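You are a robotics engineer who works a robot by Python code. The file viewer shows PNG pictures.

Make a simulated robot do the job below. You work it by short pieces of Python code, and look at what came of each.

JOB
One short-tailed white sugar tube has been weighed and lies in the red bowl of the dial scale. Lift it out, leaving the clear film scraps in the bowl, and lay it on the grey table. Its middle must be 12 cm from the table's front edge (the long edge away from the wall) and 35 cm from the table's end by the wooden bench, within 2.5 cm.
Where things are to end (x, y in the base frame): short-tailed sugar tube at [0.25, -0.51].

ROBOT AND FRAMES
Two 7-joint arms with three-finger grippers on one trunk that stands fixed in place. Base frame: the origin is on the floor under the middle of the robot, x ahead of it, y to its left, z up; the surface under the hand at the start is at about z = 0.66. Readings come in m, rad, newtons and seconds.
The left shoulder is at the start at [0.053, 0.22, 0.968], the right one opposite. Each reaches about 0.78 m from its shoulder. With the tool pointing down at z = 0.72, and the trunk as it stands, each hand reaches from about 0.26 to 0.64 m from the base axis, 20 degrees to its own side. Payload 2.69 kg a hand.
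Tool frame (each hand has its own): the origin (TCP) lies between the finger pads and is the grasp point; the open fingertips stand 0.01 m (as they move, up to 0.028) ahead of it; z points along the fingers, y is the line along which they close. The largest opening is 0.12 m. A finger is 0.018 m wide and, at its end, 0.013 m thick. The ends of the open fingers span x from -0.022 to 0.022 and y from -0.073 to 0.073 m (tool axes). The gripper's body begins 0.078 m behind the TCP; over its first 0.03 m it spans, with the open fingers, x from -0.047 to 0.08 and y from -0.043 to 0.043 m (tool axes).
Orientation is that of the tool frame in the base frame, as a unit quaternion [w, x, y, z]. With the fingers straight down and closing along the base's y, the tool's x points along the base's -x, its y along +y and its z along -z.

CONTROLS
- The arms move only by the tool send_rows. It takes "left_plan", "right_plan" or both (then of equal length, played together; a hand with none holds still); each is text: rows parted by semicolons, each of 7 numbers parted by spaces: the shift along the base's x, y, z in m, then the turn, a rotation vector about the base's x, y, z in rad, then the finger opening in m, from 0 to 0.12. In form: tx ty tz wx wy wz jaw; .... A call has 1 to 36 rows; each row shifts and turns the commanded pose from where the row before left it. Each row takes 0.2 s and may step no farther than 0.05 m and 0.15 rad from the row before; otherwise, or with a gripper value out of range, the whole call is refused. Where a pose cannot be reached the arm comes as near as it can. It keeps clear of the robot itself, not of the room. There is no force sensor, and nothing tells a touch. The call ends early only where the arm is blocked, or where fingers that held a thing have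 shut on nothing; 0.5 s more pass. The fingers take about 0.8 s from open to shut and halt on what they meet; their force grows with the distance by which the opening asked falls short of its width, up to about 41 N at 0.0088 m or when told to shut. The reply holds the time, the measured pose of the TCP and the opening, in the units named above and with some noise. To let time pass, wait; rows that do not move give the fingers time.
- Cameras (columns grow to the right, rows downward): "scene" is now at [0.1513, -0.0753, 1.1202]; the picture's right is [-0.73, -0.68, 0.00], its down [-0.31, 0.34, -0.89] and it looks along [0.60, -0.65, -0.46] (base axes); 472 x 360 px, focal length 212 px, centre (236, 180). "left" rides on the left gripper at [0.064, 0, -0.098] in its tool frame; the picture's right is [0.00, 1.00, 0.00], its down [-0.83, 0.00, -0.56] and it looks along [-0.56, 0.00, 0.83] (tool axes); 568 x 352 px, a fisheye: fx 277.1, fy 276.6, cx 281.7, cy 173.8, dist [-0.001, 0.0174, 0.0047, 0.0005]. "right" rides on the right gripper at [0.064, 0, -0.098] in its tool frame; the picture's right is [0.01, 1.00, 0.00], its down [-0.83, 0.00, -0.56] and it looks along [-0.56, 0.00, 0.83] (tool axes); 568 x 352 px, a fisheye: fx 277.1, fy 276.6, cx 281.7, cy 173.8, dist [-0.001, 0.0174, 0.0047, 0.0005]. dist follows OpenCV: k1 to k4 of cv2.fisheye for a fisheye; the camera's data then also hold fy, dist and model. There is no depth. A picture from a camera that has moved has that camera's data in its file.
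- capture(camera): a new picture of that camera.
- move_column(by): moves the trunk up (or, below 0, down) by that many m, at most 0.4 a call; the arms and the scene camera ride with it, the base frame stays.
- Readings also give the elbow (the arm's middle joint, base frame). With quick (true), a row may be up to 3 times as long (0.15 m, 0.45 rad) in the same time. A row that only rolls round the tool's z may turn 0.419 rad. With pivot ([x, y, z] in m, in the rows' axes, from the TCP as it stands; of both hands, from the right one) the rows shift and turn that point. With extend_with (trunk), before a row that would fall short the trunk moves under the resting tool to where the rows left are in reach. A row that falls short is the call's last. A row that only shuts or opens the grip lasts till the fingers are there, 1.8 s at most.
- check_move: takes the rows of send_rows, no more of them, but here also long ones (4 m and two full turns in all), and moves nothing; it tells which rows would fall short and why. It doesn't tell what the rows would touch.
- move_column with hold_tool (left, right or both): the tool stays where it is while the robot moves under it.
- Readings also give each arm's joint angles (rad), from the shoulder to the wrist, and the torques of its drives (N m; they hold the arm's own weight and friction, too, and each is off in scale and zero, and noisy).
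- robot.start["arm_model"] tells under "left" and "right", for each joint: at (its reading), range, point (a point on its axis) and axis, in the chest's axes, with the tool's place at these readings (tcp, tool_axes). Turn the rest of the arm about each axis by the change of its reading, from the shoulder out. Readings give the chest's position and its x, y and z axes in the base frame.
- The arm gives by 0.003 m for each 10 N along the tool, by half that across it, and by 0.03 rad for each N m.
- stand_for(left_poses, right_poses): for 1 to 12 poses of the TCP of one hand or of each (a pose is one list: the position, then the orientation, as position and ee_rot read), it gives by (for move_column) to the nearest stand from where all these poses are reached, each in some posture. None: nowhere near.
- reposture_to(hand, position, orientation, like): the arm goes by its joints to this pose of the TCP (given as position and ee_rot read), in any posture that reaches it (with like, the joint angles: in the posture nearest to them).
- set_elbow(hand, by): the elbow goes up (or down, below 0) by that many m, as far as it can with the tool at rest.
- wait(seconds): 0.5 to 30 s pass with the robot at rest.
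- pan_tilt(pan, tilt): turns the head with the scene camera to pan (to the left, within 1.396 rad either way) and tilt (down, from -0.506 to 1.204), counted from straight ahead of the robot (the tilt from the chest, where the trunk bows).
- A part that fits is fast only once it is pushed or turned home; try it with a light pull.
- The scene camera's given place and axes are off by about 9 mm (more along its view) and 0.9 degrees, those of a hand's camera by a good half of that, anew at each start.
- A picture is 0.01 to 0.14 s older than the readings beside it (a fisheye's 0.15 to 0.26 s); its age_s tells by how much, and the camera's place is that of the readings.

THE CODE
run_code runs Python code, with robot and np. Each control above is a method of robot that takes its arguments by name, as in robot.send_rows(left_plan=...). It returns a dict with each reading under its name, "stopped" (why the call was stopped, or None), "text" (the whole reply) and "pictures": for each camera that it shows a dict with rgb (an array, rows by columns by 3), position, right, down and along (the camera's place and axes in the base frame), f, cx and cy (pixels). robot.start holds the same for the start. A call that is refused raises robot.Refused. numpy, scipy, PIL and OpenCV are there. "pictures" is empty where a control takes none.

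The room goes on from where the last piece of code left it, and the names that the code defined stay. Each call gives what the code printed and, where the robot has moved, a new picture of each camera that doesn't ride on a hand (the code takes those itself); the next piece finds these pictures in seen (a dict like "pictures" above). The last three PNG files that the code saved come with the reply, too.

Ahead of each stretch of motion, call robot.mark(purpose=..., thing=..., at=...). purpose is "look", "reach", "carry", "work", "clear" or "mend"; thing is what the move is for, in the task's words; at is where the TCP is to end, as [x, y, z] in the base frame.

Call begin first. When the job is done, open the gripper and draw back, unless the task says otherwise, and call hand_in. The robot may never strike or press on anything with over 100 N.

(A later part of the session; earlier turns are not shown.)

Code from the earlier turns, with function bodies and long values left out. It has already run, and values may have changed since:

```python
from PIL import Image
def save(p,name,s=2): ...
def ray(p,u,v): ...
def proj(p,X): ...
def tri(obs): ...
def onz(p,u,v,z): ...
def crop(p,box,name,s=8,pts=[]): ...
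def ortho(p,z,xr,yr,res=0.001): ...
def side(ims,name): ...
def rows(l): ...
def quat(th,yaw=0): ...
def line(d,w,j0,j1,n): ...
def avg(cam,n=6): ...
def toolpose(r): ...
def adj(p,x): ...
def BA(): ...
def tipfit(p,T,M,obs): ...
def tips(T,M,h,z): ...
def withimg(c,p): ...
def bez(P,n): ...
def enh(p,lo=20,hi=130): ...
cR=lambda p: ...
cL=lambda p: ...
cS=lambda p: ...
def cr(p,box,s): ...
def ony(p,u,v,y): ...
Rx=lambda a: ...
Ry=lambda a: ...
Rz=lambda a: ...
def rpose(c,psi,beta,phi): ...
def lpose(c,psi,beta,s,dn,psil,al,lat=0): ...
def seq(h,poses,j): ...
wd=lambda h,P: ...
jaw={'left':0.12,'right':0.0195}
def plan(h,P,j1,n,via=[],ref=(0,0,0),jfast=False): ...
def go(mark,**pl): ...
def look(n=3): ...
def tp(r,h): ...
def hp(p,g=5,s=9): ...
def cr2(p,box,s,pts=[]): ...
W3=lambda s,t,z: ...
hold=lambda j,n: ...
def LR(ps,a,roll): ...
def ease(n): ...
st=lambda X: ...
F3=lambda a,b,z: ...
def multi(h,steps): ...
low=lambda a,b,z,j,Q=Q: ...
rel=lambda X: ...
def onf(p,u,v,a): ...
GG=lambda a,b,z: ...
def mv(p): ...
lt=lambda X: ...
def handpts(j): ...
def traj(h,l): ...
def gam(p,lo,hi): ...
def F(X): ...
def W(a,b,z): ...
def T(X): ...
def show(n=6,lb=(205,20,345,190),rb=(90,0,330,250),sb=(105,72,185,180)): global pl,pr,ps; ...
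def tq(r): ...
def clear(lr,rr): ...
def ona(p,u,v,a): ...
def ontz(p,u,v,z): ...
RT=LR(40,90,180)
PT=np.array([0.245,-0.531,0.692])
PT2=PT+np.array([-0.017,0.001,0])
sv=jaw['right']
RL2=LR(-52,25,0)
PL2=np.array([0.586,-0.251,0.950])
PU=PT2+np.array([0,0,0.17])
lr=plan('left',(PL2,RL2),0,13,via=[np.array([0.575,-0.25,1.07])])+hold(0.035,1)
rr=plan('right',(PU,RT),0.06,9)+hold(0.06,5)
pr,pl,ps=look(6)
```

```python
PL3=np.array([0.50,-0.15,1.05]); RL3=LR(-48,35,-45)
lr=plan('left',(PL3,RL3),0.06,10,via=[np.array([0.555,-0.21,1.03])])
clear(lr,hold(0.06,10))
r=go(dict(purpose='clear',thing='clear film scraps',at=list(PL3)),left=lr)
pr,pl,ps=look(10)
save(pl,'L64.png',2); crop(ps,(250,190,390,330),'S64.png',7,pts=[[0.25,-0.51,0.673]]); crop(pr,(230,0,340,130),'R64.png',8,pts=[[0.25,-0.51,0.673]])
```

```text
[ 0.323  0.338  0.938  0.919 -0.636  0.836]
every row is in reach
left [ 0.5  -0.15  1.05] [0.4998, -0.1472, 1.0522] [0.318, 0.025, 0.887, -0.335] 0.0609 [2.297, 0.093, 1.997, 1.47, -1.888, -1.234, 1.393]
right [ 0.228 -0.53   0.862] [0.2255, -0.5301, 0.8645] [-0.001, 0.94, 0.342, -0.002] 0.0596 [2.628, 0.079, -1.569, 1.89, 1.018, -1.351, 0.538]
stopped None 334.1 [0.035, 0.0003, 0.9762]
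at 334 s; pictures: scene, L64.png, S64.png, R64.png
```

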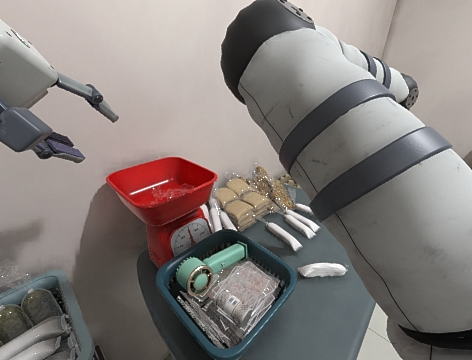

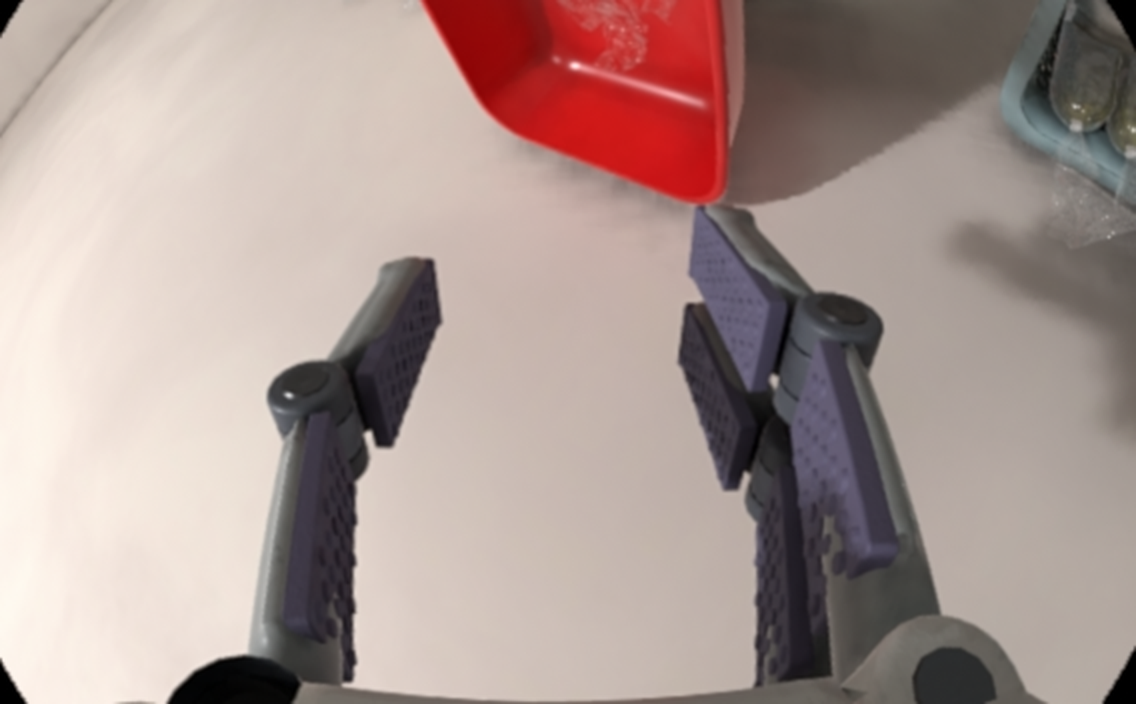

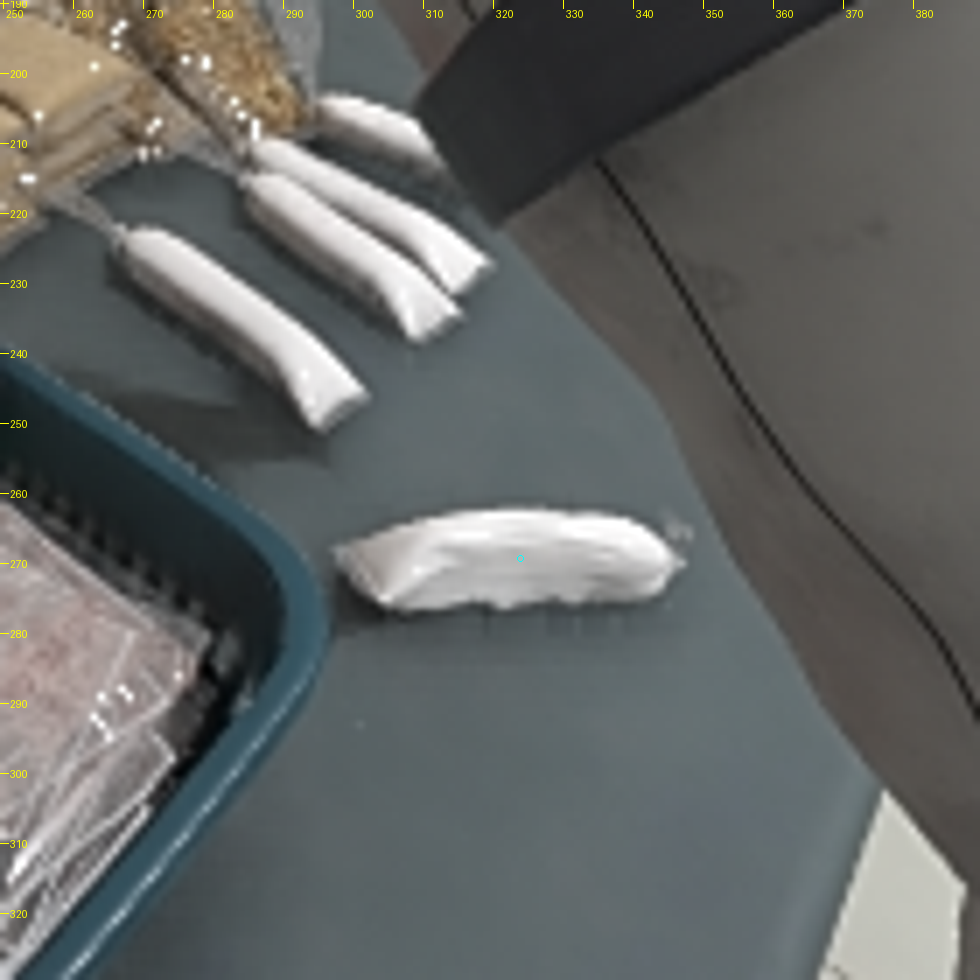

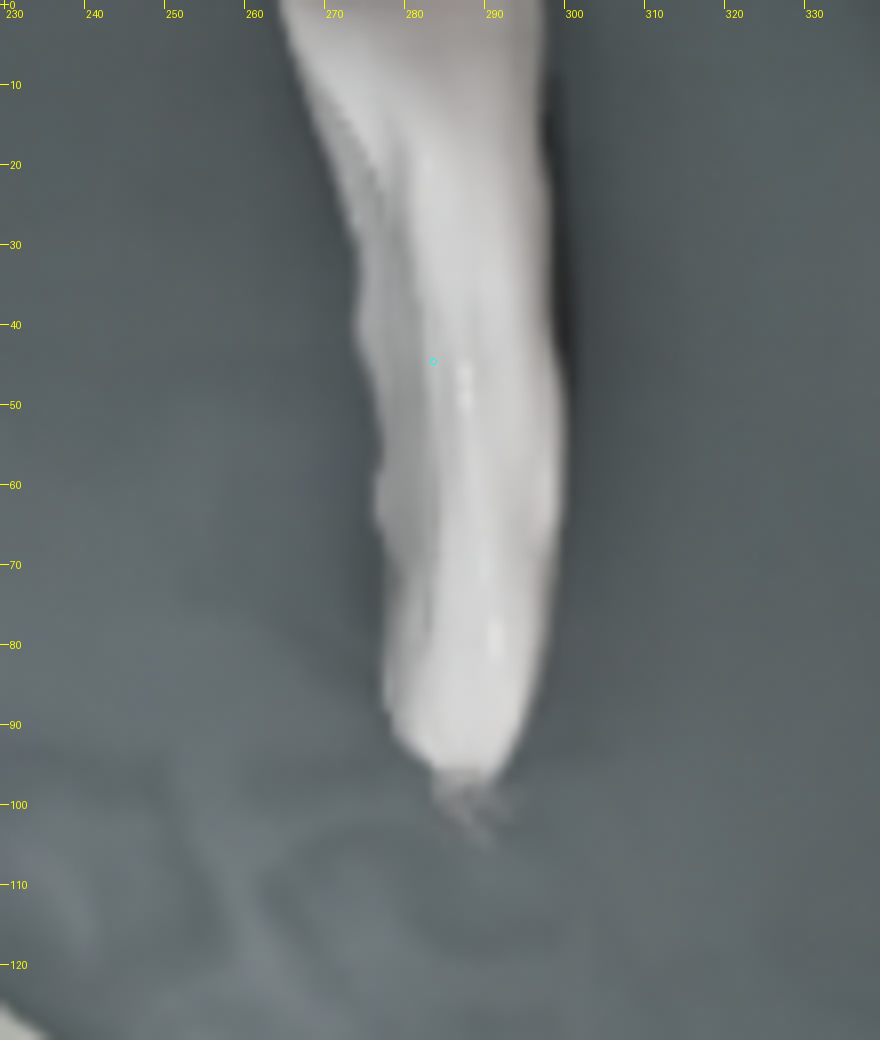

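```python
K,e=tri([(pr,287,96),(ps,346.5,270)]); S=(onz(ps,299,268,0.663)+onz(ps,305,275,0.663))/2
print('knot',K,e,'seam',S,'middle',(K+S)/2)
print('front edge',onz(pr,137,62,0.66),onz(pr,222,121,0.66),onz(pr,300,178,0.66))
print('table end',onz(ps,143,300,0.66),onz(ps,163,340,0.66))
print('last scrap',tri([(pl,333,10),(ps,148.5,197)]))
crop(gam(ps,0,170),(115,165,215,215),'b.png',11)
s0=robot.start['pictures']['scene']; print(s0['position'],s0['along'],ps['position'],ps['along'])
a=Image.fromarray(s0['rgb']); b=Image.fromarray(ps['rgb']); im=Image.new('RGB',(944,360)); im.paste(a,(0,0)); im.paste(b,(472,0)); im.resize((1888,720),Image.BICUBIC).save('a.png')
crop(gam(pl,0,200),(260,0,370,50),'c.png',9)
```

```text
knot [ 0.2081 -0.5504  0.67  ] [array([-0.1,  0.3]), array([-0.1,  0. ])] seam [ 0.29035 -0.47425  0.663  ] middle [ 0.249225 -0.512325  0.6665  ]
front edge [ 0.1312 -0.3842  0.66  ] [ 0.1325 -0.5127  0.66  ] [ 0.1315 -0.6401  0.66  ]
table end [ 0.5134 -0.16    0.66  ] [ 0.4085 -0.1494  0.66  ]
last scrap (array([ 0.5803, -0.2421,  0.8622]), [array([-3. ,  0.4]), array([-1. ,  1.2])])
[ 0.1513 -0.0753  1.1202] [ 0.6049 -0.6508 -0.4589] [ 0.15665666 -0.07931271  1.1163799 ] [ 0.60790614 -0.65320362 -0.45129652]
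at 334 s; pictures: b.png, a.png, c.png
```

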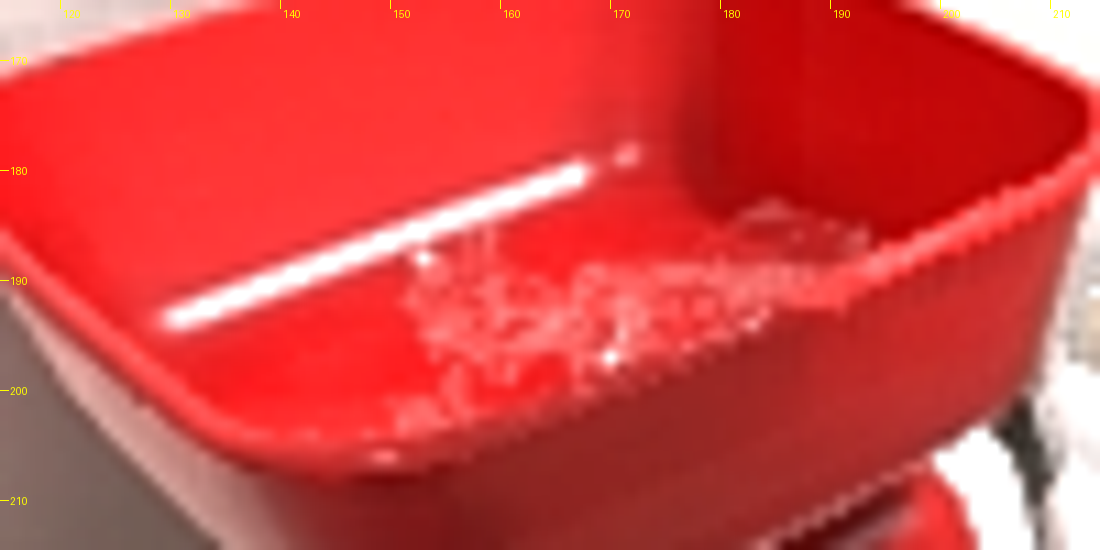

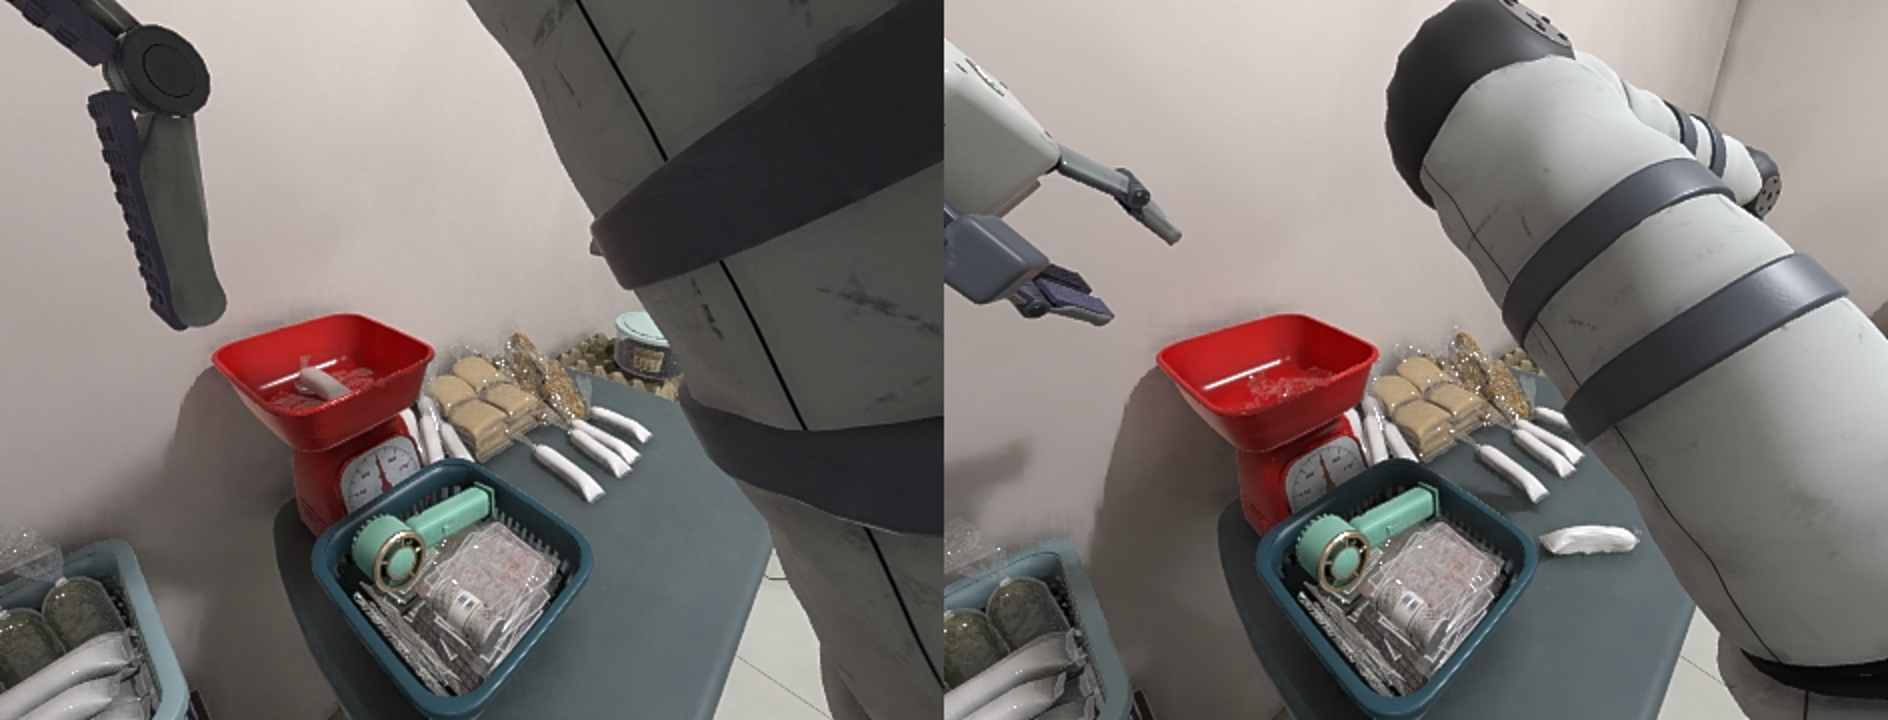

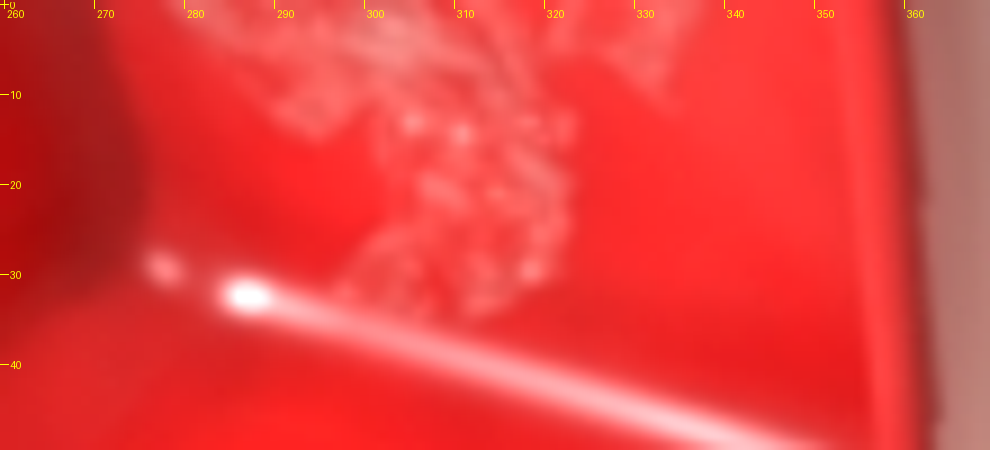

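Request:
hand_in()

```text
Handed in.
```

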